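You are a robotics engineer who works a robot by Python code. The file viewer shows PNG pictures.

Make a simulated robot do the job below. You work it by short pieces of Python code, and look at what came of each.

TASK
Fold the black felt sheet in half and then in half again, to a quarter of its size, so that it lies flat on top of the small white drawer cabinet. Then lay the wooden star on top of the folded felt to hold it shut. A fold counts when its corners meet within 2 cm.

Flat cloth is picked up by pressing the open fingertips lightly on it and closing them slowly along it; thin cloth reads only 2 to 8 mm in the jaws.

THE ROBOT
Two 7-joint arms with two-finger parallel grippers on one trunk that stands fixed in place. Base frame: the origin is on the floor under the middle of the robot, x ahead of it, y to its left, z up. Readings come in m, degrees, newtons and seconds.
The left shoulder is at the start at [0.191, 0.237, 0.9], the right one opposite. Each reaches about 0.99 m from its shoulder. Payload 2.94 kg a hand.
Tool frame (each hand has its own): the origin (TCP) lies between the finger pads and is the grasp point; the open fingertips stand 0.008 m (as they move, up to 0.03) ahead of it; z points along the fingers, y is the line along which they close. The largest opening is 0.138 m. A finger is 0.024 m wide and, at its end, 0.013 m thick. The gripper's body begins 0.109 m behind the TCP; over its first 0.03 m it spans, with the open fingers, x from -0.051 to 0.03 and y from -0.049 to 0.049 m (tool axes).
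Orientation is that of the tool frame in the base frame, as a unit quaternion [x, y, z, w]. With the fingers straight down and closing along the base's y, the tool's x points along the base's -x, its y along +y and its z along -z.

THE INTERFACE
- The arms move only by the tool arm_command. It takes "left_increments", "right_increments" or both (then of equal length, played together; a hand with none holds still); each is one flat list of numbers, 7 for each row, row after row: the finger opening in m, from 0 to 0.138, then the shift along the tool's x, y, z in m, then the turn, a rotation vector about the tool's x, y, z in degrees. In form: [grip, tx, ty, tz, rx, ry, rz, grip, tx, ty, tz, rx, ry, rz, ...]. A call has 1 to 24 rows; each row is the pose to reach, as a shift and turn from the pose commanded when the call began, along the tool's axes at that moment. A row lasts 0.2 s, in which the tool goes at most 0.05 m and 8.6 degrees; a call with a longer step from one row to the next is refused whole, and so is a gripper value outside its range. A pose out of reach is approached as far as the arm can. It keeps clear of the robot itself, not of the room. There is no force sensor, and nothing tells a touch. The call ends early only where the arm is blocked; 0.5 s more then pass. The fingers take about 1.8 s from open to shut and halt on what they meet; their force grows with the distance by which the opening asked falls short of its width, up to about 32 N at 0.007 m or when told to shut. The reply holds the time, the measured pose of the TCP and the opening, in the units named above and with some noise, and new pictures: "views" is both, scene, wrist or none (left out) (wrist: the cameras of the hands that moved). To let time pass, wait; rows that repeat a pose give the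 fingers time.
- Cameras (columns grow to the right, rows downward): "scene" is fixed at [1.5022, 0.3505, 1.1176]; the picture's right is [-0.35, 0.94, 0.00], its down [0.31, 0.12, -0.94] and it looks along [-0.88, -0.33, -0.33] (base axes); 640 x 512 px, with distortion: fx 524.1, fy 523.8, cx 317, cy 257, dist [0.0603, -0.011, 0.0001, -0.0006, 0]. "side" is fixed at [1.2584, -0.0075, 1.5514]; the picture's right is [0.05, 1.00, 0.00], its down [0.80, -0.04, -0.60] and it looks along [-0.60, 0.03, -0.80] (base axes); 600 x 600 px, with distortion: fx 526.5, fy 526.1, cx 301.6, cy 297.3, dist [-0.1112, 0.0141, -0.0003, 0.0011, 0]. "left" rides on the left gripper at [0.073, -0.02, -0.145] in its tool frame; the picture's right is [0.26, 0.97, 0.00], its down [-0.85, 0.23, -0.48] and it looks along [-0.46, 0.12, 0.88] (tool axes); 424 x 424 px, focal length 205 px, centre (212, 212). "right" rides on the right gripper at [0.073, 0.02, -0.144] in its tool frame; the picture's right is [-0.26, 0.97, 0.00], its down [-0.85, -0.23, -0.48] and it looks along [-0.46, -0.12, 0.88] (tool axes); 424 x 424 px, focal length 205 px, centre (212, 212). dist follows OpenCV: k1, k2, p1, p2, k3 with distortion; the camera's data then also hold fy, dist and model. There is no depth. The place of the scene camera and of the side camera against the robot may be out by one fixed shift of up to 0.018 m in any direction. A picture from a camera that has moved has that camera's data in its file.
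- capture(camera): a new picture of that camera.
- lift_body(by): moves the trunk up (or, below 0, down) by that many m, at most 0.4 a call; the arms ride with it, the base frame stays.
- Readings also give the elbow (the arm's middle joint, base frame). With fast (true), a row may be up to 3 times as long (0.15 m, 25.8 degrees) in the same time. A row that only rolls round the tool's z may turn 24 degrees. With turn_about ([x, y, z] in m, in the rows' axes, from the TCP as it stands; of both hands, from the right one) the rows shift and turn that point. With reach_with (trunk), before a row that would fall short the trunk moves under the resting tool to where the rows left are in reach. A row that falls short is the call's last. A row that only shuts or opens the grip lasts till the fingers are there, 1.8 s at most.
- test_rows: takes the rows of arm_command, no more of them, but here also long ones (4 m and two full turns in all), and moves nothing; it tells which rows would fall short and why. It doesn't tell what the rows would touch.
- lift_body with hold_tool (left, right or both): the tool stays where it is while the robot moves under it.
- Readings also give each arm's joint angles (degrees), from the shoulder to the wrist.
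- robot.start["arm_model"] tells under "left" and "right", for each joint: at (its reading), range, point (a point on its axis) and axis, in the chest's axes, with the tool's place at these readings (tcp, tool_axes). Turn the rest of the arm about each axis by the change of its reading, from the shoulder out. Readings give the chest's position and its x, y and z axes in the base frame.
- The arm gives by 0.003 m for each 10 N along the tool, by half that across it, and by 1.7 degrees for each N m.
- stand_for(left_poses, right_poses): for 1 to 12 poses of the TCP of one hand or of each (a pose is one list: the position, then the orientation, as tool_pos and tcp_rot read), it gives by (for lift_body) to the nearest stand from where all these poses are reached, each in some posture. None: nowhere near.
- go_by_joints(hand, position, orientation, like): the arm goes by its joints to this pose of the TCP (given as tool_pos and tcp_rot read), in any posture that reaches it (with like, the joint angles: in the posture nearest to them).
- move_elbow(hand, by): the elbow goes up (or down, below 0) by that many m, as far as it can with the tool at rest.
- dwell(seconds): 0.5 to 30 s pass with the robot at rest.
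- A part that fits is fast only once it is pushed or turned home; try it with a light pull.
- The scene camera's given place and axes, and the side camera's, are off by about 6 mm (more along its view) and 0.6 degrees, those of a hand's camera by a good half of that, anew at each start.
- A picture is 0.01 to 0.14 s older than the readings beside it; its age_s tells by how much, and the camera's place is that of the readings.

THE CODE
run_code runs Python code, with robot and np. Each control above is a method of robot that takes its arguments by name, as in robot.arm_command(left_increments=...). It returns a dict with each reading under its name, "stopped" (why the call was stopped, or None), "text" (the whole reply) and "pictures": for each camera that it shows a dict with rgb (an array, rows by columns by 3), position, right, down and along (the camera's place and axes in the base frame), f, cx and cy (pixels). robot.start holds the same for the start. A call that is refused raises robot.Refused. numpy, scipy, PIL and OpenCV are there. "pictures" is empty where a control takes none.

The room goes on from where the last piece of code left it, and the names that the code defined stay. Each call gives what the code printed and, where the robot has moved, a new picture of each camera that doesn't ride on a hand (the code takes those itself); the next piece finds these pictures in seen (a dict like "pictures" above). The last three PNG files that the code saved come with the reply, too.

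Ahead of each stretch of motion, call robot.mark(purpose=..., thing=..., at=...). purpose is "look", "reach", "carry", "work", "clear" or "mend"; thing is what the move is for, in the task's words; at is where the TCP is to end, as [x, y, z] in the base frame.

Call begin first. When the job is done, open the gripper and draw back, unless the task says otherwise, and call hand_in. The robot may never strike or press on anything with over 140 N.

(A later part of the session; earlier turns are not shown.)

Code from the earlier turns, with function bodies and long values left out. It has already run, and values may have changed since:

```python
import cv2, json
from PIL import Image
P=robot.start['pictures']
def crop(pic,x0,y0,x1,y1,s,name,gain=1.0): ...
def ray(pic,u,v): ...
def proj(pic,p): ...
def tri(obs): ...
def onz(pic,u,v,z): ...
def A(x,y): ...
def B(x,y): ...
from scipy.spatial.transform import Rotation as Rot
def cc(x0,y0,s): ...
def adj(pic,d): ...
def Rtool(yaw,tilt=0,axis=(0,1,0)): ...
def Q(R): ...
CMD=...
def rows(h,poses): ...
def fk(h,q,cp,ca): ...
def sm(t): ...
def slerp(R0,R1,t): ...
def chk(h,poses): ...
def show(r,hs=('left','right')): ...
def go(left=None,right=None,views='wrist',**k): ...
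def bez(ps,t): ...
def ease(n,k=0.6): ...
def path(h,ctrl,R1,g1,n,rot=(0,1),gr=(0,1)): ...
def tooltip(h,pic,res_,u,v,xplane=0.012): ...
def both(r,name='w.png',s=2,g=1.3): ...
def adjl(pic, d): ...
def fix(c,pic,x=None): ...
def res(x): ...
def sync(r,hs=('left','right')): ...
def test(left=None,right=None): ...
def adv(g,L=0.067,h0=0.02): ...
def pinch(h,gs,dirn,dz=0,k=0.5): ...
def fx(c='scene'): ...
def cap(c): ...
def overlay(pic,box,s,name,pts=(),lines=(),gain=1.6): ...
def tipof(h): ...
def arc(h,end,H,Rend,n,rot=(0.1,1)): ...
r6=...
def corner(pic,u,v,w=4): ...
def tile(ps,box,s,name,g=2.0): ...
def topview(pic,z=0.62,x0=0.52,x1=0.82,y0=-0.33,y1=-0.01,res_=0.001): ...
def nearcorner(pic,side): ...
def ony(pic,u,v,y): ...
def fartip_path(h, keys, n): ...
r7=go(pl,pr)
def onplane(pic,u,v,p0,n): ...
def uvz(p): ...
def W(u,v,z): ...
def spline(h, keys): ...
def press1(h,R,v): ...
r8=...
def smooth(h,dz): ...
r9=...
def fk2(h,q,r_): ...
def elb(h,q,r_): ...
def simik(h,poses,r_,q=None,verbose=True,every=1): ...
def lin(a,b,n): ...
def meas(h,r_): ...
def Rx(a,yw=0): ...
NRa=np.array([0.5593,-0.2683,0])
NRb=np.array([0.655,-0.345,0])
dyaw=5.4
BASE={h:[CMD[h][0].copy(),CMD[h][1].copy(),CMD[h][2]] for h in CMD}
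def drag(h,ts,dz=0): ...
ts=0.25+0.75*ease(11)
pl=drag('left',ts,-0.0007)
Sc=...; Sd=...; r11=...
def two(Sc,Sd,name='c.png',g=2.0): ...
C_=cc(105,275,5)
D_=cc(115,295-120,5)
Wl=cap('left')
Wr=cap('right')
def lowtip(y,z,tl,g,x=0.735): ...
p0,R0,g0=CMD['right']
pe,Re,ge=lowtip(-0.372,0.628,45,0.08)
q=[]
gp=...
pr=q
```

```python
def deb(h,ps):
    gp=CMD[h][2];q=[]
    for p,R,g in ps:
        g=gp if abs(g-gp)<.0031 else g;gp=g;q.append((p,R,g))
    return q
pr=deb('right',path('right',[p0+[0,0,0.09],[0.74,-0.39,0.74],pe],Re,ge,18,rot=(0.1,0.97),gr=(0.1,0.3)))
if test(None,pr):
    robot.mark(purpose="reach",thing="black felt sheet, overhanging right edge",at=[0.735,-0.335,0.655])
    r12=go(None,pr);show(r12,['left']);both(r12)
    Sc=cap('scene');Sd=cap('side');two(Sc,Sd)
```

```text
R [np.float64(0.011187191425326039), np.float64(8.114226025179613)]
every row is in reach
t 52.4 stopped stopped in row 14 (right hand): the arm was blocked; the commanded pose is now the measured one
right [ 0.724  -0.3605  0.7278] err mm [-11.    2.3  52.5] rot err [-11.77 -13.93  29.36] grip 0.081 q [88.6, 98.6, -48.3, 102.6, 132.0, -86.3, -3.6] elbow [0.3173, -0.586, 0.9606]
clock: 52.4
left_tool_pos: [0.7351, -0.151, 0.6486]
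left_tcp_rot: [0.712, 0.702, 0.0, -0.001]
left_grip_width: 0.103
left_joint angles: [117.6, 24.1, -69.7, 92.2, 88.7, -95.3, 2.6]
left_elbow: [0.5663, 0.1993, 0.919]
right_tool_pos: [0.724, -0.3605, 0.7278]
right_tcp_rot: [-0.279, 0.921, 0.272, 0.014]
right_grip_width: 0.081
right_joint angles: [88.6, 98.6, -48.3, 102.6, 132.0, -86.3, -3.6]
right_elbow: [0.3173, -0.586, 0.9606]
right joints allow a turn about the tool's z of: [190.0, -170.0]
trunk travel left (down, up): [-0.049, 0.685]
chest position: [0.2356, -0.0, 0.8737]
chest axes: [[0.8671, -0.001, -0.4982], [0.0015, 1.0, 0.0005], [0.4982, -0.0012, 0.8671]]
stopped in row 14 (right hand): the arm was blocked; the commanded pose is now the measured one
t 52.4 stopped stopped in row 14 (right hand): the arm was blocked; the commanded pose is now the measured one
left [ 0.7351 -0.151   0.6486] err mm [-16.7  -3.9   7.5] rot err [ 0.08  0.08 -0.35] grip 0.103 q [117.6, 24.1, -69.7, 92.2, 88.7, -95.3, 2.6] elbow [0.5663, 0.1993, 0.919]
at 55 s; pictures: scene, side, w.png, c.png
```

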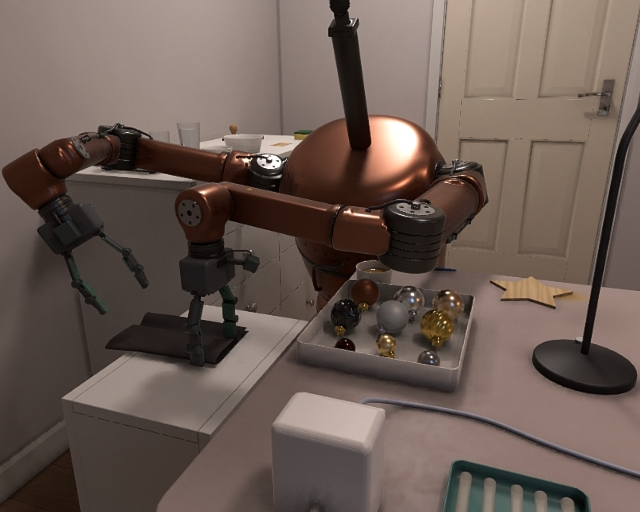

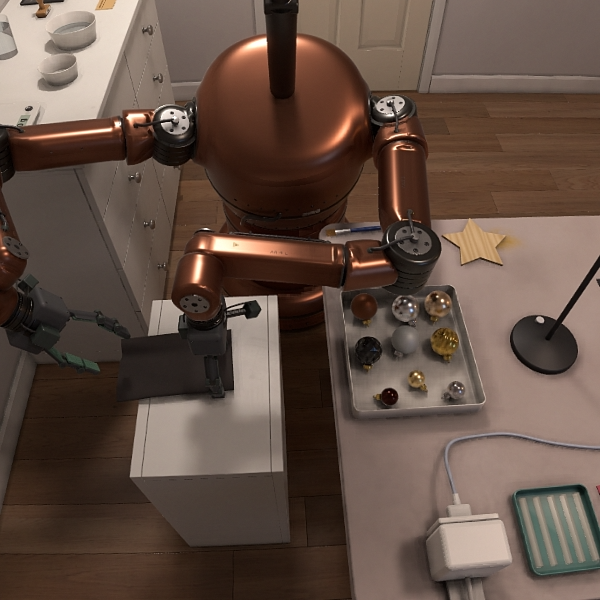

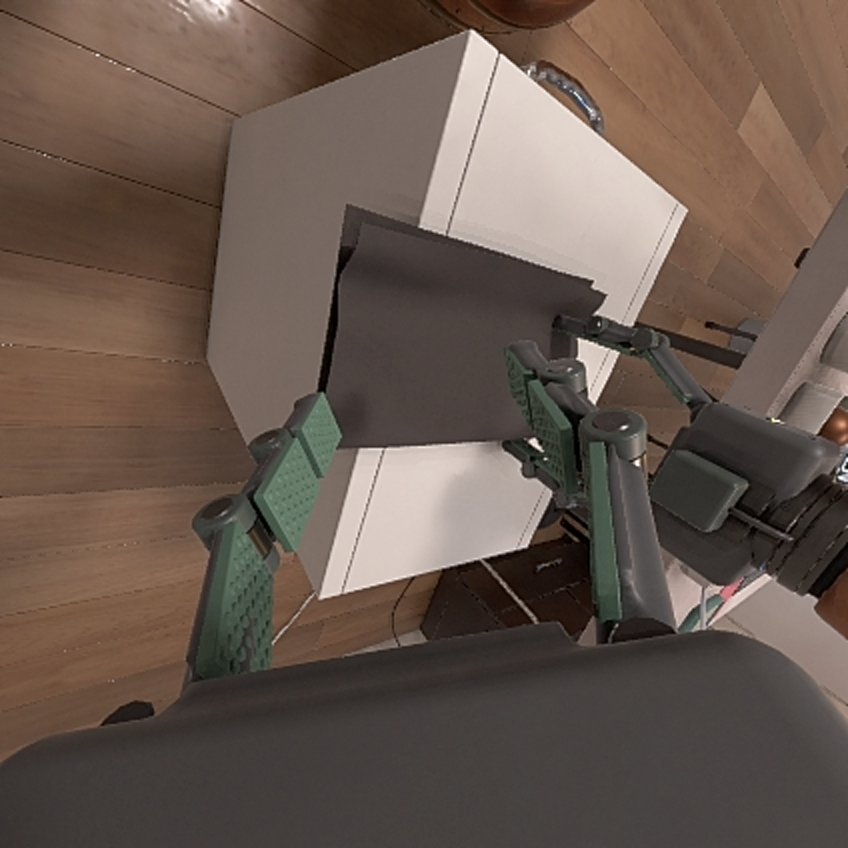

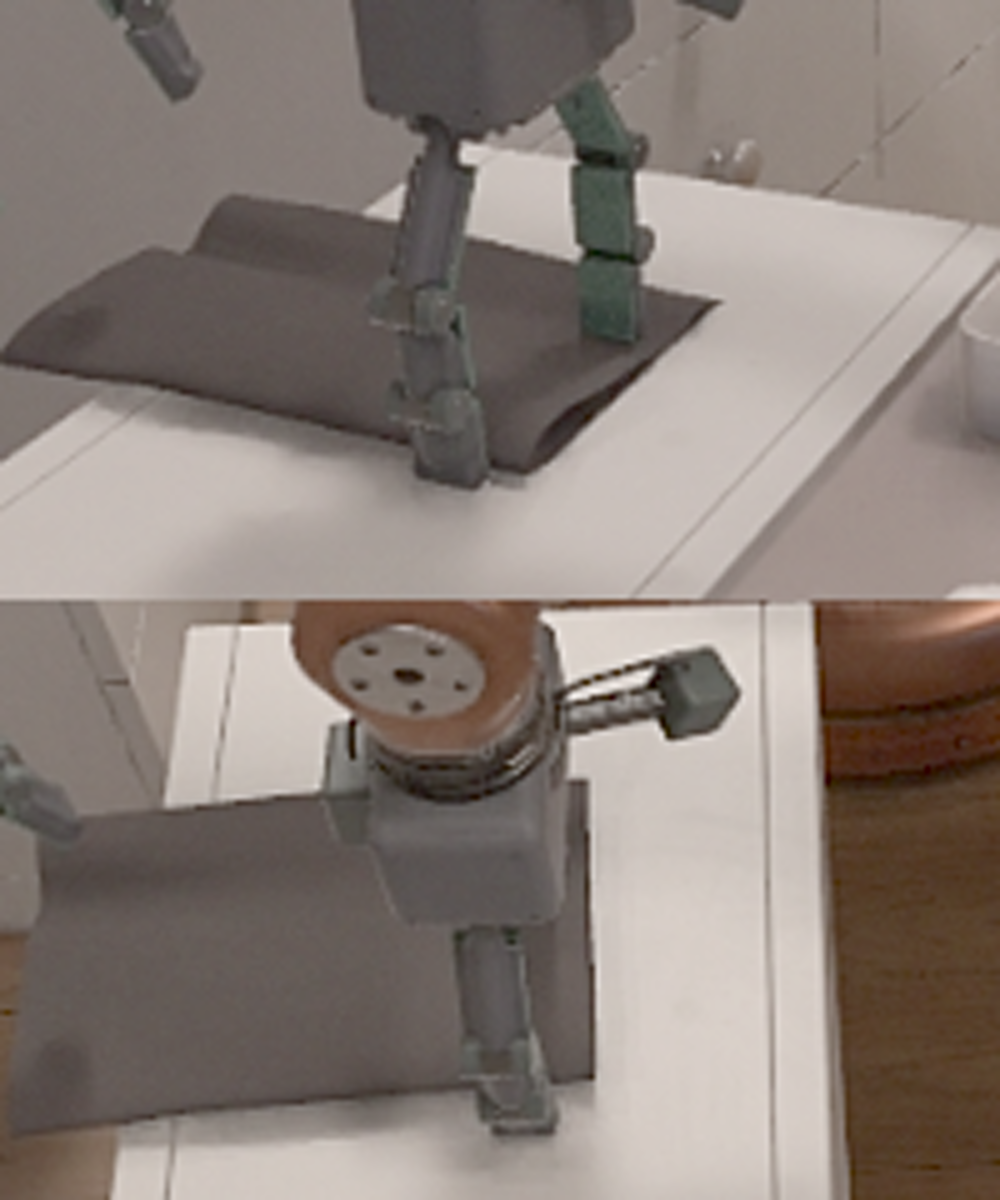

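```python
Sc=cap('scene');Sd=cap('side')
tile([P['scene'],Sc],(40,100,240,210),4,'a.png',1.5)
tile([P['side'],Sd],(0,0,180,270),4,'b.png',1.5)
S0=fix('scene',P['scene']);D0=fix('side',P['side'])
print(proj(Sc,np.array(r12['right_elbow'])),proj(Sd,np.array(r12['right_elbow'])),proj(Sc,np.array(r12['left_elbow'])),proj(Sd,np.array(r12['left_elbow'])))
```

```text
[[144.7231 138.3098]] [[ -1.7484 116.8212]] [[421.8026 193.0646]] [[398.3156 195.025 ]]
at 55 s; pictures: a.png, b.png
```

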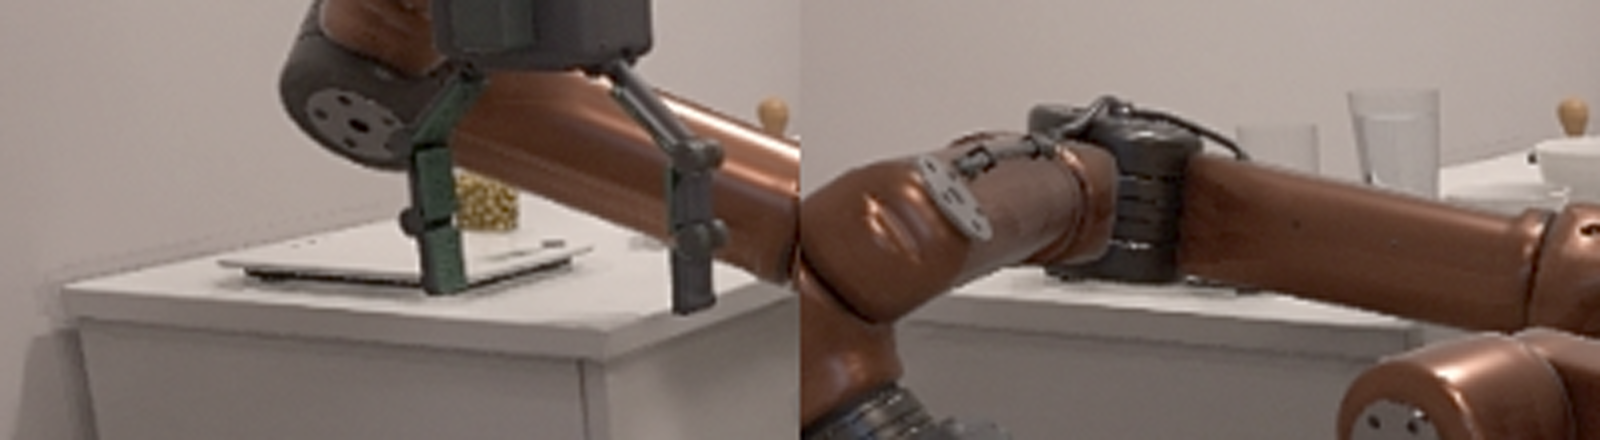

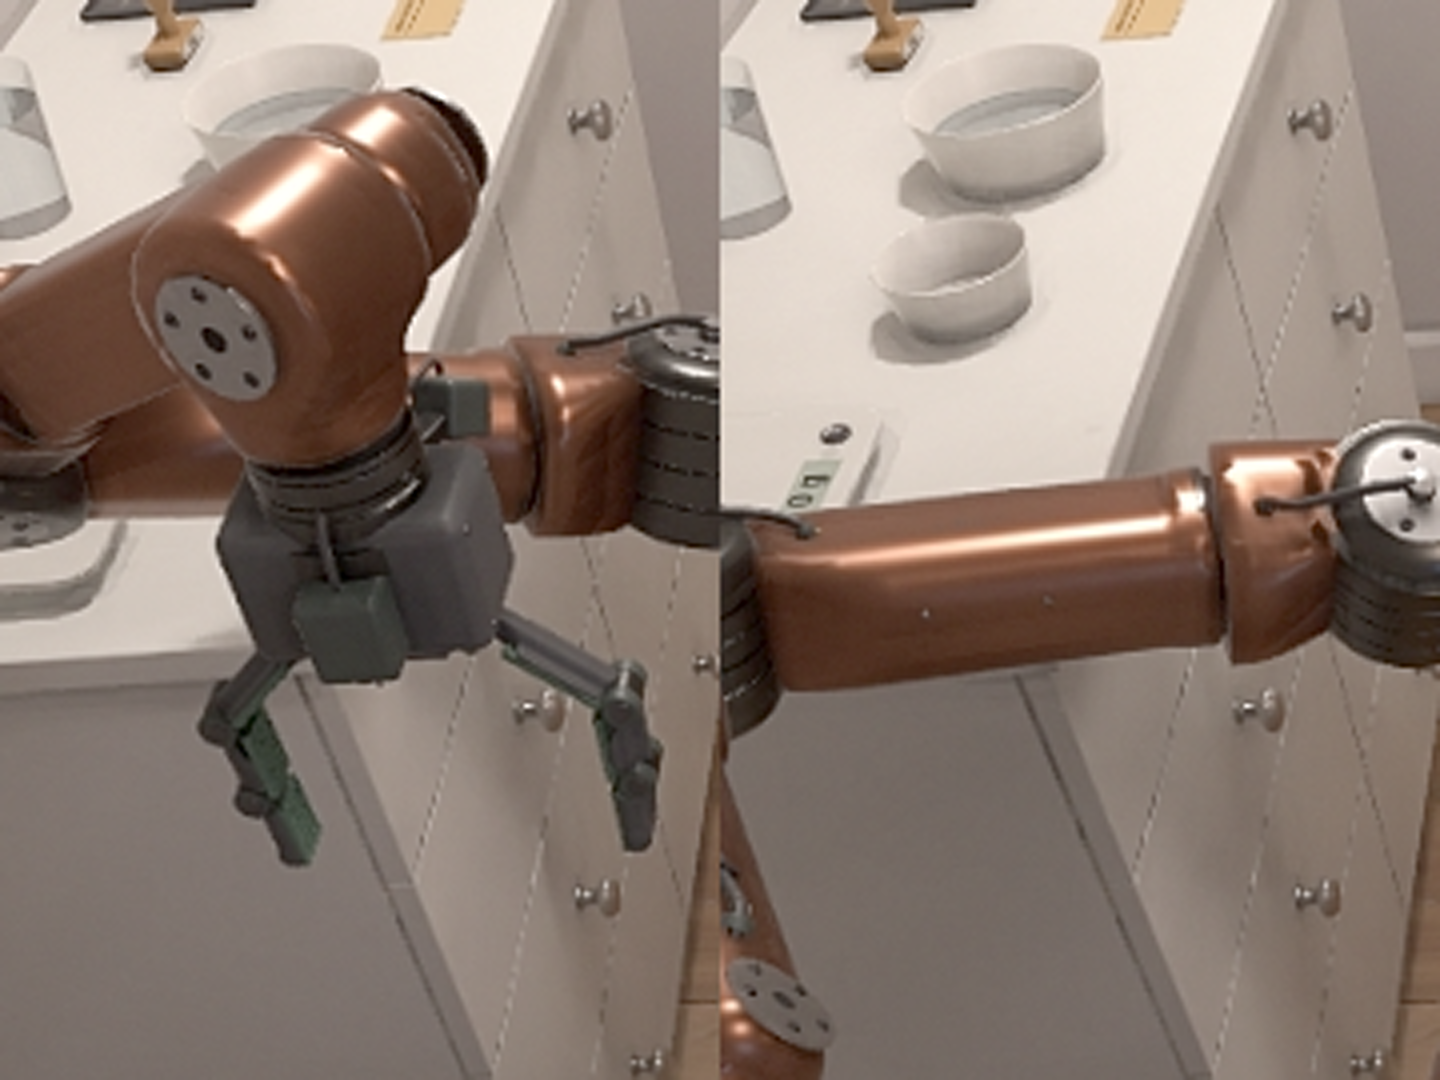

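```python
T1=cc(40,100,4);T2=cc(0,0,4)
# knob and corner of the dresser
o,d=ray(S0,*T1(605,331))
for uv in [T2(0,662),T2(230,648),T2(1110-720,470),T2(1275-720,10)]:
    print([onz(D0,*uv,z)[:2] for z in(0.84,0.85,0.86,0.87)])
print('scene corner',[onz(S0,*T1(605,331),z)[:2] for z in(0.84,0.85,0.86,0.87)])
print('scene far corner',[onz(S0,*T1(66,287),z)[:2] for z in(0.84,0.85,0.86,0.87)])
for r_,n in((r6,'r6'),(r9,'r9'),(r12,'r12')):
    p,R,pts=fk2('right',r_['right_joint angles'],r_);print(n,pts[1:6],r_['right_elbow'])
p,R,pts=fk2('right',r12['right_joint angles'],r12)
overlay(Sc,(0,100,320,260),4,'a.png',list(pts))
overlay(Sd,(0,60,240,380),3,'b.png',list(pts))
```

```text
[array([ 0.3205, -0.635 ]), array([ 0.3336, -0.6263]), array([ 0.3467, -0.6177]), array([ 0.3597, -0.6091])]
[array([ 0.3225, -0.5007]), array([ 0.3355, -0.4939]), array([ 0.3486, -0.4871]), array([ 0.3616, -0.4804])]
[array([ 0.1604, -0.4419]), array([ 0.1757, -0.4359]), array([ 0.1911, -0.43  ]), array([ 0.2064, -0.4241])]
[array([-0.4816, -0.4387]), array([-0.4574, -0.4328]), array([-0.4332, -0.4269]), array([-0.4089, -0.421 ])]
scene corner [array([ 0.2694, -0.4872]), array([ 0.3133, -0.4576]), array([ 0.3571, -0.428 ]), array([ 0.4009, -0.3984])]
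scene far corner [array([ 0.2622, -0.9674]), array([ 0.3063, -0.9208]), array([ 0.3503, -0.8742]), array([ 0.3944, -0.8275])]
r6 [[ 0.2911 -0.2429  0.8715]
 [ 0.3299 -0.3471  0.8871]
 [ 0.4493 -0.5787  0.9294]
 [ 0.5043 -0.4778  0.9356]
 [ 0.6189 -0.263   0.9496]] [0.3442, -0.5777, 0.9559]
r9 [[ 0.2915 -0.2416  0.8705]
 [ 0.3404 -0.3424  0.8778]
 [ 0.4828 -0.5639  0.8972]
 [ 0.5385 -0.4632  0.9003]
 [ 0.6552 -0.249   0.9001]] [0.378, -0.5656, 0.9296]
r12 [[ 0.2809 -0.2429  0.8719]
 [ 0.3114 -0.3491  0.8917]
 [ 0.4126 -0.5878  0.942 ]
 [ 0.5231 -0.5602  0.9583]
 [ 0.7568 -0.4913  0.9465]] [0.3173, -0.586, 0.9606]
at 55 s; pictures: a.png, b.png
```

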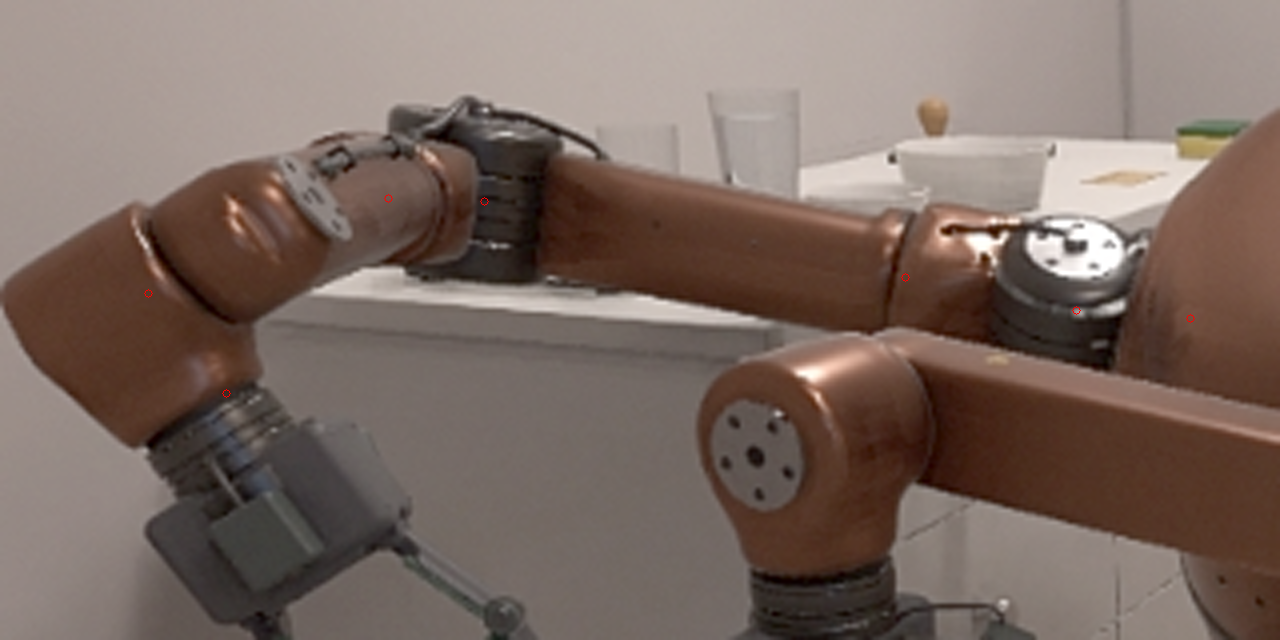

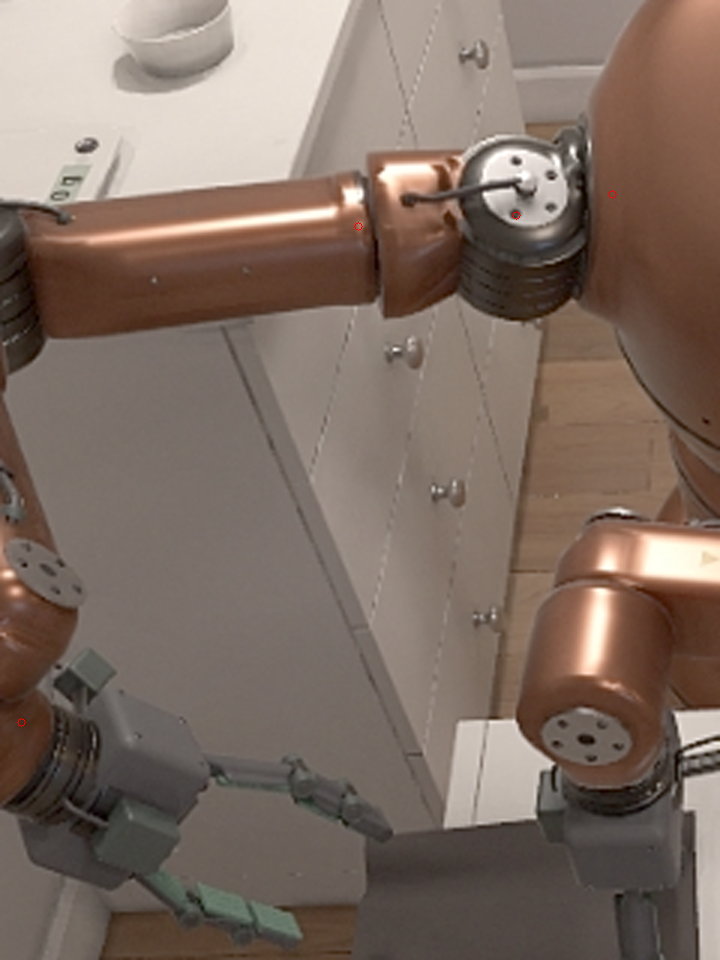

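```python
def campose(pic): return np.array(pic['position']),np.array([pic['right'],pic['down'],pic['along']]).T
MOUNT={}
for h in('left','right'):
    p,R=meas(h,r11);c,M=campose(r11['pictures'][h]);MOUNT[h]=(R.T@(c-p),R.T@M)
def toolnow(h):
    pic=robot.capture(camera=h)['pictures'][h];c,M=campose(pic);o,N=MOUNT[h]
    R=Rot.from_matrix(M@N.T).as_matrix();return c-R@o,R,fix(h,pic)
pL,RLn,Wl=toolnow('left');pR,RRn,Wr=toolnow('right')
print(pL,CMD['left'][0],Rot.from_matrix(RLn@CMD['left'][1].T).as_rotvec(degrees=True));print(pR,r12['right_tool_pos'],Rot.from_matrix(RRn@meas('right',r12)[1].T).as_rotvec(degrees=True))
def clear(q,r_):
    _,_,pts=fk2('right',q,r_);m=9
    for a_,b_ in((pts[2],pts[3]),(pts[3],pts[4]),(pts[4],pts[5])):
        for p in np.linspace(a_,b_,25):
            m=min(m,np.linalg.norm([max(p[0]-0.346,0),max(p[1]+0.432,0),max(p[2]-0.857,0)]))
    return m
for n,r_ in(('r6',r6),('r7',r7),('r8',r8),('r9',r9),('r11',r11),('r12',r12)): print(n,round(clear(r_['right_joint angles'],r_),3))
def swivel(h,q,r_,dz):
    q=np.array(q,float);p0,R0,_=fk2(h,q,r_);z0=elb(h,q,r_)[2]
    for k in range(200):
        p,R,_=fk2(h,q,r_);J=np.zeros((6,7));gz=np.zeros(7);e0=elb(h,q,r_)[2]
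        if abs(e0-z0)>=abs(dz):break
        for j in range(7):
            d=q.copy();d[j]+=.1;p2,R2,_=fk2(h,d,r_);J[:,j]=np.r_[p2-p,0.3*Rot.from_matrix(R2@R.T).as_rotvec()]/.1;gz[j]=(elb(h,d,r_)[2]-e0)/.1
        n=np.linalg.svd(J)[2][-1];q+=n*np.sign(n@gz)*np.sign(dz)*1.5+np.linalg.pinv(J)@np.r_[p0-p,0.3*Rot.from_matrix(R0@R.T).as_rotvec()]
    return q
ks=[meas('right',r12),lowtip(-0.375,0.63,45,.08)[:2],lowtip(-0.319,0.585,45,.08)[:2],lowtip(-0.311,0.637,45,0)[:2],lowtip(-0.23,0.70,15,0)[:2],lowtip(-0.155,0.65,-25,0)[:2],(np.array([0.75,-0.21,0.655]),Rx(0)),(np.array([0.66,-0.33,0.80]),Rx(0))]
for dz in(0.10,0.14):
    q=swivel('right',r12['right_joint angles'],r12,dz);print('dz',dz,np.round(q),clear(q,r12))
    for u,v in zip(ks,ks[1:]):
        q=simik('right',lin(u,v,5),r12,q,verbose=False);print('  ',np.round(v[0],3),np.round(q),np.round(elb('right',q,r12),3),round(clear(q,r12),3))
```

```text
[ 0.7418 -0.1504  0.645 ] [ 0.7518 -0.1471  0.6411] [-0.0905  0.5143 -0.4974]
[ 0.7372 -0.3611  0.7194] [0.724, -0.3605, 0.7278] [-0.7058  1.2081 -0.0711]
r6 0.05
r7 0.064
r8 0.061
r9 0.051
r11 0.055
r12 0.051
dz 0.1 [ 158.   96. -130.  101.  142.  -76.  -15.] 0.1096382220331316
   [ 0.735 -0.366  0.677] [ 150.   99. -134.   96.  156.  -65.   -2.] [ 0.333 -0.549  1.058] 0.099
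   [ 0.735 -0.31   0.632] [ 145.   93. -134.  102.  159.  -53.   -3.] [ 0.37  -0.535  1.067] 0.103
   [ 0.735 -0.33   0.656] [ 148.   96. -135.  100.  157.  -58.   -1.] [ 0.35  -0.542  1.064] 0.101
   [ 0.735 -0.237  0.726] [ 172.   78. -143.  118.  132.  -54.   43.] [ 0.366 -0.478  1.145] 0.161
   [ 0.735 -0.144  0.674] [ 167.   33. -139.  112.  127.  -61.   71.] [ 0.466 -0.238  1.2  ] 0.233
   [ 0.75  -0.21   0.655] [ 165.   59. -145.  119.  123.  -46.   57.] [ 0.441 -0.383  1.179] 0.189
   [ 0.66 -0.33  0.8 ] [ 202.   83. -161.  126.  125.  -73.   47.] [ 0.267 -0.502  1.142] 0.16
dz 0.14 [ 170.   91. -148.   99.  148.  -72.  -21.] 0.12970311060581333
   [ 0.735 -0.366  0.677] [ 161.   94. -150.   95.  163.  -63.   -8.] [ 0.35  -0.528  1.088] 0.115
   [ 0.735 -0.31   0.632] [ 153.   88. -147.  100.  168.  -52.  -10.] [ 0.389 -0.511  1.094] 0.119
   [ 0.735 -0.33   0.656] [ 157.   91. -149.   98.  166.  -57.   -8.] [ 0.369 -0.519  1.094] 0.118
   [ 0.735 -0.237  0.726] [ 181.   62. -160.  114.  153.  -45.   25.] [ 0.371 -0.384  1.21 ] 0.194
   [ 0.735 -0.144  0.674] [ 174.   16. -154.  109.  151.  -49.   53.] [ 0.413 -0.112  1.204] 0.265
   [ 0.75  -0.21   0.655] [ 172.   42. -159.  115.  149.  -35.   37.] [ 0.435 -0.265  1.217] 0.223
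   [ 0.66 -0.33  0.8 ] [ 203.   57. -178.  123.  148.  -54.   26.] [ 0.266 -0.353  1.241] 0.21
at 55 s; pictures: none, as the robot has not moved
```

```python
robot.mark(purpose="mend",thing="raise the trunk so the right arm clears the dresser",at=[0.737,-0.361,0.84])
r13=robot.lift_body(by=0.12,hold_tool='left');print(r13['text'])
sync(r13);CMD['right'][2]=0.08
print(clear(r13['right_joint angles'],r13));print(fk2('right',r13['right_joint angles'],r13)[2])
Wl=cap('left');Wr=cap('right');Sc=cap('scene');Sd=cap('side');two(Sc,Sd)
both({'pictures':{'left':Wl,'right':Wr}})
```

```text
clock: 57.9
left_tool_pos: [0.7418, -0.1483, 0.6436]
left_tcp_rot: [0.711, 0.703, -0.004, -0.007]
left_grip_width: 0.103
left_joint angles: [101.3, 16.5, -76.6, 79.8, 80.9, -85.6, -6.3]
left_elbow: [0.5093, 0.1852, 0.9788]
right_tool_pos: [0.7372, -0.3625, 0.835]
right_tcp_rot: [-0.276, 0.923, 0.267, 0.0]
right_grip_width: 0.081
right_joint angles: [64.5, 76.9, -18.6, 93.7, 115.3, -103.6, 4.2]
right_elbow: [0.3256, -0.5669, 0.9848]
trunk travel left (down, up): [-0.165, 0.569]
chest position: [0.2052, 0.0007, 0.9977]
chest axes: [[0.9314, 0.0003, -0.3639], [0.0, 1.0, 0.0008], [0.3639, -0.0007, 0.9314]]
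0.1133993493958314
[[ 0.2235 -0.1748  0.9884]
 [ 0.2462 -0.2451  0.9922]
 [ 0.2958 -0.3449  0.9786]
 [ 0.4384 -0.5662  0.9585]
 [ 0.5448 -0.5463  0.9975]
 [ 0.7749 -0.4894  1.0552]
 [ 0.7668 -0.4621  1.0081]]
at 58 s; pictures: scene, side, c.png, w.png
```

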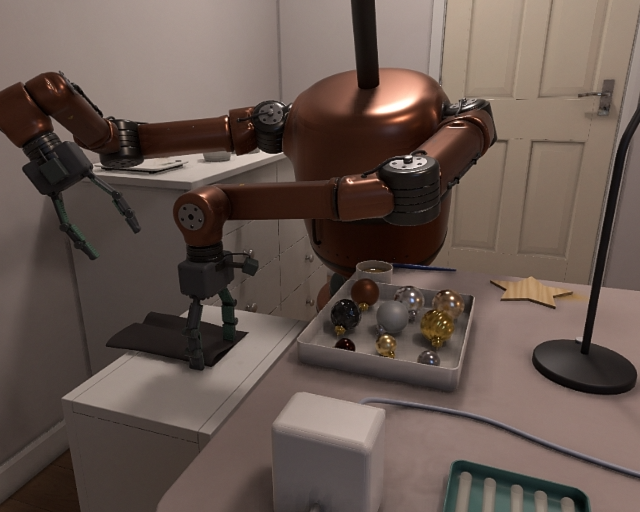

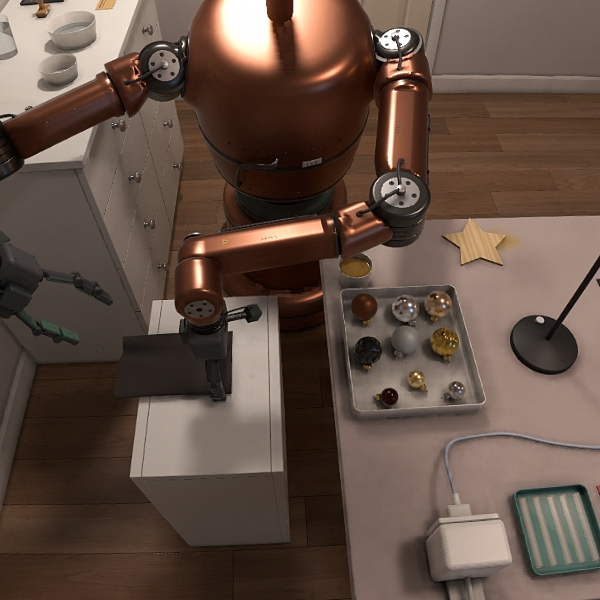

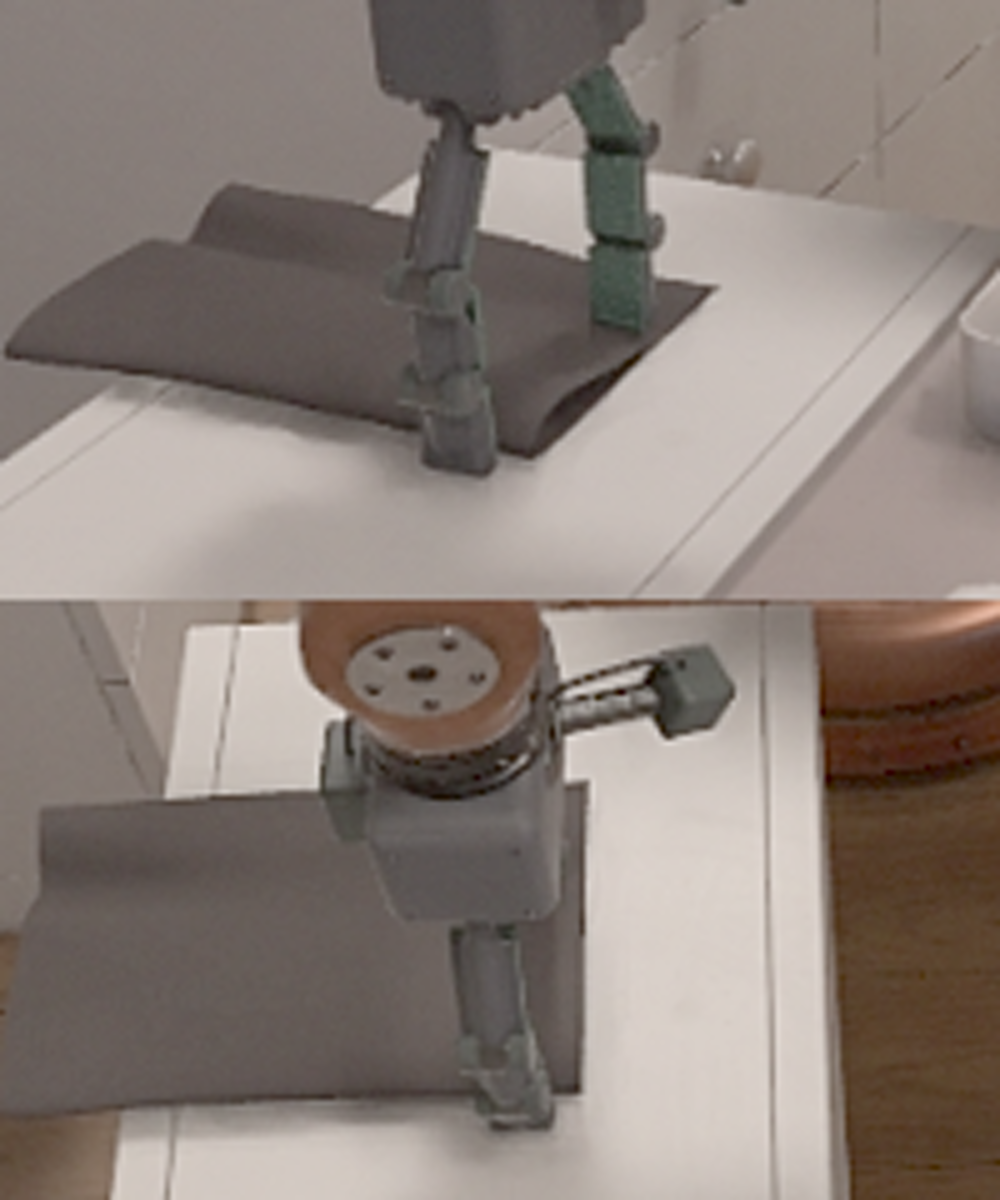

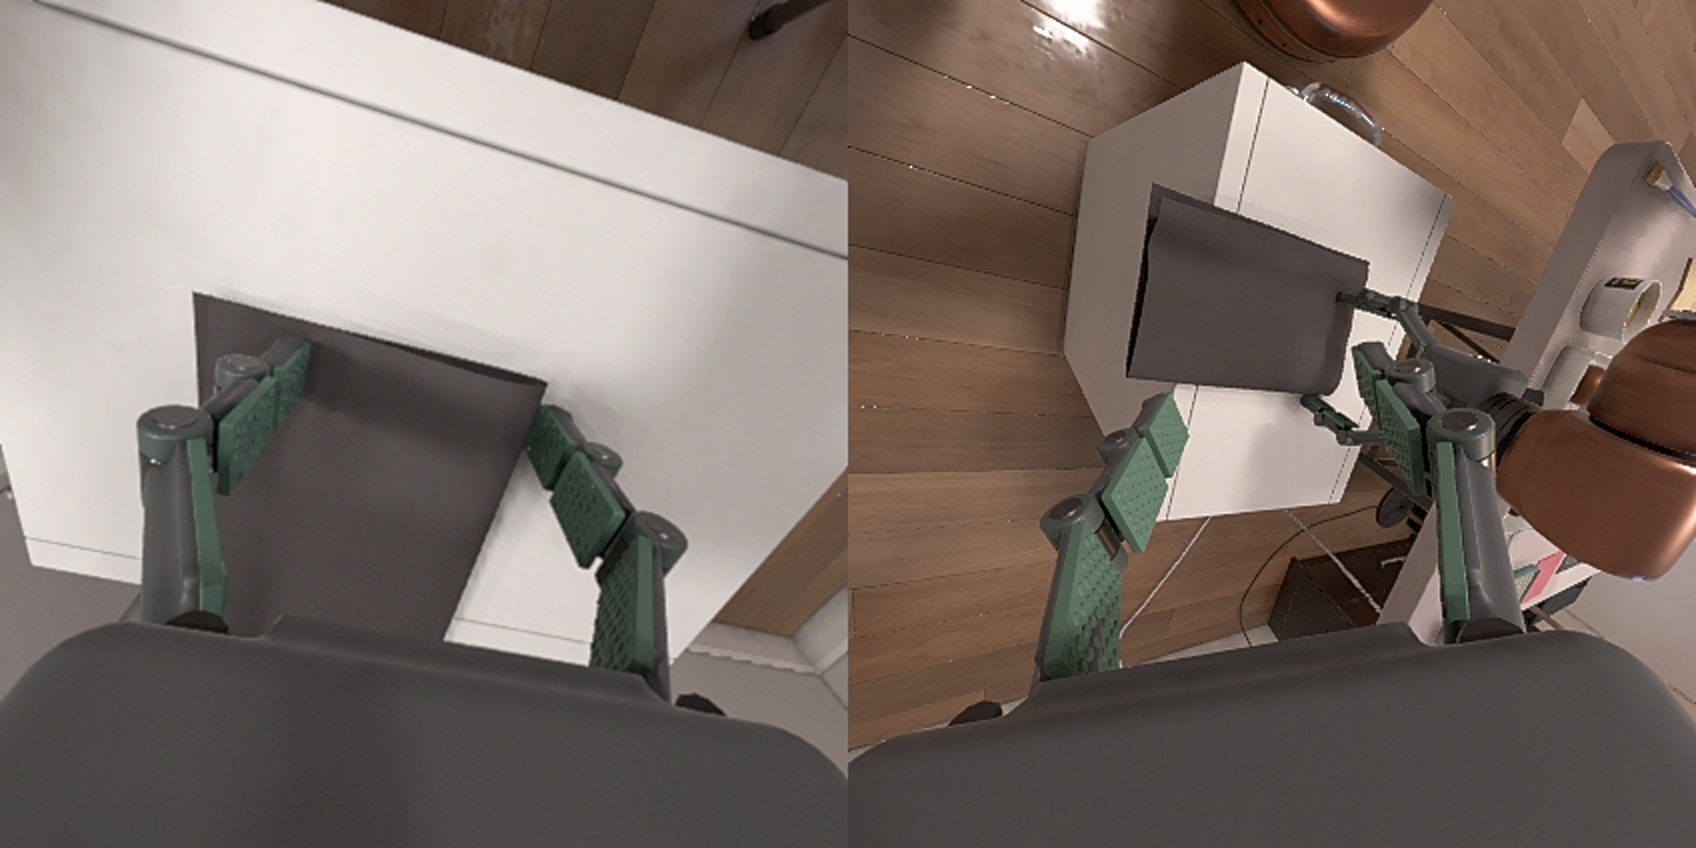

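```python
print('NL',onz(Wl,96.3,145.7,.62),'crease L',onz(Wl,273.5,190.3,.622))
p,e=tri([(Wr,139,188),(Sc,*C_(5,355))]);print('crease R',p,e)
p,e=tri([(Wr,152.3,91.3),(Sd,*D_(42,810))]);print('NR approx',p,e,onz(Wr,152.3,91.3,.615))
p,e=tri([(Wr,157,97.5),(Sc,*C_(230,184))]);print('top R',p,e)
crop(Wr,120,80,280,210,6,'a.png',2.0)
ks=[meas('right',r13),lowtip(-0.385,0.63,45,.08)[:2],lowtip(-0.319,0.585,45,.08)[:2],lowtip(-0.311,0.637,45,0)[:2],lowtip(-0.23,0.70,15,0)[:2],lowtip(-0.155,0.65,-25,0)[:2],(np.array([0.75,-0.21,0.655]),Rx(0)),(np.array([0.66,-0.33,0.80]),Rx(0))]
q=np.array(r13['right_joint angles'])
for u,v in zip(ks,ks[1:]):
    q=simik('right',lin(u,v,8),r13,q,verbose=False);print('  ',np.round(v[0],3),np.round(q),np.round(fk2('right',q,r13)[2][3],3),round(clear(q,r13),3))
```

```text
NL [ 0.6444 -0.1278  0.62  ] crease L [ 0.7947 -0.1265  0.622 ]
crease R [ 0.7937 -0.3551  0.6259] [np.float64(0.0009294113837069683), np.float64(0.0009294113837072004)]
NR approx [ 0.6486 -0.3591  0.6264] [np.float64(0.0008265522695620786), np.float64(0.000826552269562228)] [ 0.6466 -0.3552  0.615 ]
top R [ 0.6553 -0.3549  0.6376] [np.float64(0.00114042221882826), np.float64(0.0011404222188283076)]
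   [ 0.735 -0.376  0.677] [ 42.  74. -17.  90. 118. -81.  14.] [ 0.379 -0.583  0.893] 0.048
   [ 0.735 -0.31   0.632] [ 43.  69. -22.  96. 112. -74.  19.] [ 0.388 -0.568  0.86 ] 0.029
   [ 0.735 -0.33   0.656] [ 43.  72. -19.  95. 115. -76.  19.] [ 0.384 -0.575  0.876] 0.037
   [ 0.735 -0.237  0.726] [ 67.  70. -37. 116.  90. -88.  58.] [ 0.469 -0.539  0.921] 0.097
   [ 0.735 -0.144  0.674] [  87.   41.  -66.  107.   71. -117.   81.] [ 0.592 -0.364  0.896] 0.169
   [ 0.75  -0.21   0.655] [ 73.  59. -52. 112.  75. -95.  65.] [ 0.519 -0.484  0.892] 0.105
   [ 0.66 -0.33  0.8 ] [ 70.  88. -35. 130.  98. -96.  61.] [ 0.409 -0.583  1.014] 0.146
at 58 s; pictures: a.png
```

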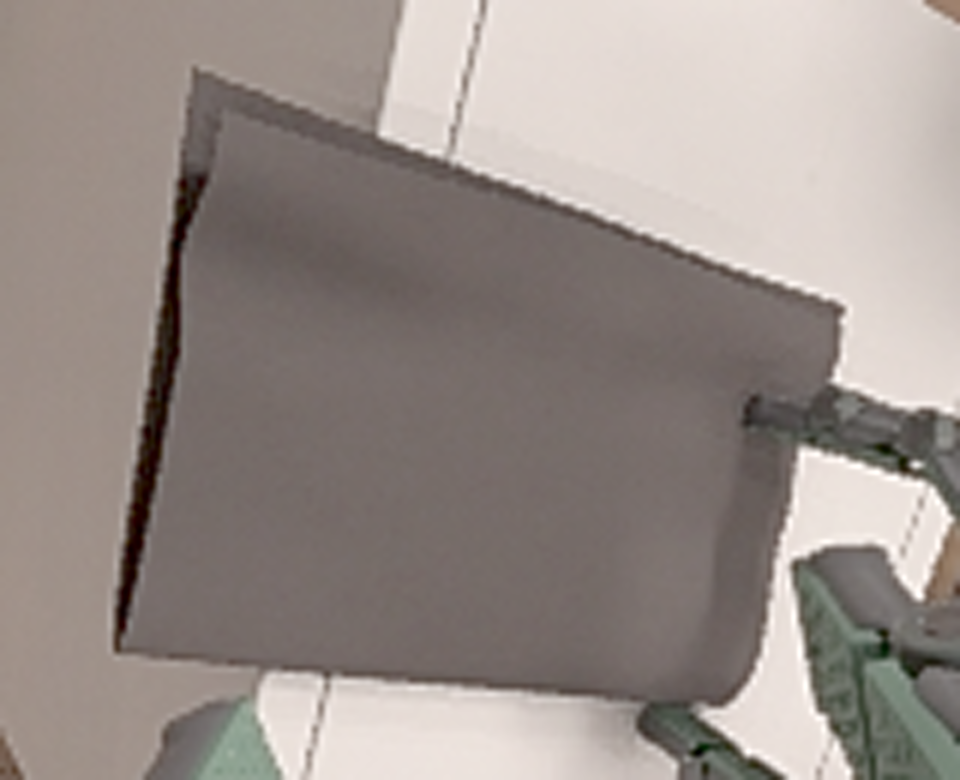

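```python
for dz in(0.08,0.12,0.16):
    q=swivel('right',r13['right_joint angles'],r13,dz);print('dz',dz,np.round(q),np.round(fk2('right',q,r13)[2][3],3),round(clear(q,r13),3))
    for u,v in zip(ks,ks[1:]):
        q=simik('right',lin(u,v,8),r13,q,verbose=False);print('  ',np.round(v[0],3),np.round(q),np.round(fk2('right',q,r13)[2][3],3),round(clear(q,r13),3))
```

```text
dz 0.08 [ 79.  86. -44.  93. 125. -93.  -2.] [ 0.428 -0.573  1.028] 0.155
   [ 0.735 -0.376  0.677] [ 60.  86. -48.  89. 135. -69.   5.] [ 0.399 -0.588  0.976] 0.124
   [ 0.735 -0.31   0.632] [ 60.  81. -51.  95. 129. -60.  10.] [ 0.415 -0.578  0.948] 0.105
   [ 0.735 -0.33   0.656] [ 60.  83. -50.  94. 132. -63.   9.] [ 0.408 -0.583  0.963] 0.115
   [ 0.735 -0.237  0.726] [ 83.  78. -60. 117.  98. -74.  57.] [ 0.472 -0.546  1.002] 0.146
   [ 0.735 -0.144  0.674] [  98.   45.  -81.  107.   80. -106.   84.] [ 0.605 -0.365  0.965] 0.193
   [ 0.75  -0.21   0.655] [ 86.  65. -71. 113.  82. -82.  68.] [ 0.531 -0.49   0.963] 0.143
   [ 0.66 -0.33  0.8 ] [ 90.  94. -60. 130. 101. -87.  60.] [ 0.402 -0.579  1.071] 0.178
dz 0.12 [ 91.  89. -61.  93. 130. -88.  -6.] [ 0.426 -0.569  1.06 ] 0.174
   [ 0.735 -0.376  0.677] [ 73.  88. -66.  88. 142. -65.  -1.] [ 0.412 -0.582  1.008] 0.147
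   [ 0.735 -0.31   0.632] [ 73.  83. -69.  94. 138. -55.   4.] [ 0.432 -0.572  0.985] 0.134
   [ 0.735 -0.33   0.656] [ 74.  86. -68.  93. 140. -59.   4.] [ 0.423 -0.577  0.998] 0.141
   [ 0.735 -0.237  0.726] [ 97.  81. -78. 117. 102. -67.  56.] [ 0.475 -0.54   1.047] 0.173
   [ 0.735 -0.144  0.674] [107.  45. -92. 107.  86. -96.  85.] [ 0.611 -0.353  1.018] 0.215
   [ 0.75  -0.21   0.655] [ 98.  67. -85. 113.  86. -73.  69.] [ 0.54  -0.483  1.012] 0.172
   [ 0.66 -0.33  0.8 ] [106.  95. -78. 131. 102. -82.  59.] [ 0.4   -0.574  1.098] 0.193
dz 0.16 [108.  91. -84.  93. 135. -83. -10.] [ 0.427 -0.561  1.097] 0.195
   [ 0.735 -0.376  0.677] [ 90.  88. -89.  86. 151. -62.  -7.] [ 0.429 -0.571  1.041] 0.168
   [ 0.735 -0.31   0.632] [ 89.  83. -91.  92. 149. -51.  -4.] [ 0.454 -0.558  1.022] 0.159
   [ 0.735 -0.33   0.656] [ 90.  86. -91.  91. 149. -55.  -4.] [ 0.442 -0.564  1.034] 0.164
   [ 0.735 -0.237  0.726] [ 118.   80. -104.  117.  108.  -56.   53.] [ 0.482 -0.52   1.109] 0.209
   [ 0.735 -0.144  0.674] [ 124.   42. -113.  107.   96.  -79.   85.] [ 0.61  -0.309  1.103] 0.25
   [ 0.75  -0.21   0.655] [ 116.   65. -110.  113.   93.  -59.   69.] [ 0.552 -0.452  1.089] 0.215
   [ 0.66 -0.33  0.8 ] [ 131.   94. -108.  130.  103.  -75.   57.] [ 0.398 -0.561  1.139] 0.216
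at 58 s; pictures: none, as the robot has not moved
```

```python
robot.mark(purpose="mend",thing="raise the right elbow clear of the dresser",at=[0.737,-0.362,0.835])
r14=robot.move_elbow(hand='right',by=0.12);show(r14);print(clear(r14['right_joint angles'],r14),r14['chest position'])
sync(r14)
XG=0.724
pe,Re,ge=lowtip(-0.388,0.632,45,0.08,XG)
pr=path('right',[[0.73,-0.39,0.76],pe],Re,0.08,9)
pL0,RL0,gL=CMD['left'];pl=path('left',[[pL0[0],pL0[1],0.6412]],Rtool(-90),gL,9)
q=simik('right',pr,r14,every=9);cl_=clear(q,r14);print(cl_)
if cl_>0.10 and test(pl,pr):
    robot.mark(purpose="reach",thing="black felt sheet, overhanging right edge",at=[XG,-0.34,0.655])
    r15=go(pl,pr);both(r15);print(clear(r15['right_joint angles'],r15),r15['chest position'])
    Sc=cap('scene');Sd=cap('side')
def two(Sc,Sd,name='c.png',g=2.0):
    im=np.vstack([Sc['rgb'][275:395,75:275],Sd['rgb'][300:420,75:275]]).astype(float);im=(255*(im/255)**(1/g)).astype(np.uint8)
    Image.fromarray(cv2.resize(im,None,fx=5,fy=5,interpolation=cv2.INTER_CUBIC)).save(name)
C_=cc(75,275,5);D_=cc(75,300-120,5)
two(Sc,Sd)
```

```text
t 60.2 stopped None
left [ 0.7422 -0.1485  0.6454] err mm [ 0.4 -0.2  1.8] rot err [-0.   -0.16 -0.16] grip 0.103 q [101.0, 16.5, -77.1, 79.5, 80.8, -85.1, -6.5] elbow [0.5087, 0.1847, 0.9837]
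right [ 0.7352 -0.3621  0.8353] err mm [-2.   0.4  0.3] rot err [ 0.77  0.25 -0.07] grip 0.081 q [106.4, 90.4, -82.7, 92.6, 135.3, -82.5, -10.8] elbow [0.3015, -0.5624, 1.1223]
0.1994147040456579 [0.2025, -0.0006, 1.0014]
0 [ 0.735 -0.366  0.825] [105.  91. -83.  92. 136. -81. -10.] elbow [ 0.301 -0.562  1.123] 
8 [ 0.724 -0.379  0.679] [ 89.  89. -89.  88. 151. -61.  -8.] elbow [ 0.318 -0.56   1.119] 
0.1737239402720563
L [np.float64(0.0006049382716049045), np.float64(0.1608896228363091)]
R [np.float64(0.022649196186315404), np.float64(4.897561873183344)]
every row is in reach
t 65.2 stopped None
left [ 0.7308 -0.1532  0.6436] err mm [-11.4  -4.7   2.4] rot err [-0.16  0.32 -0.49] grip 0.1034 q [99.8, 13.6, -77.0, 72.5, 81.2, -84.0, -10.7] elbow [0.5013, 0.1689, 0.9692]
right [ 0.7198 -0.3831  0.6852] err mm [-4.2 -4.3  5.9] rot err [-0.33 -1.02  0.07] grip 0.081 q [81.3, 85.0, -78.5, 81.9, 146.3, -65.4, -4.8] elbow [0.3164, -0.5695, 1.0386]
0.16058541524713593 [0.1653, 0.0004, 1.0019]
at 65 s; pictures: scene, side, w.png, c.png
```

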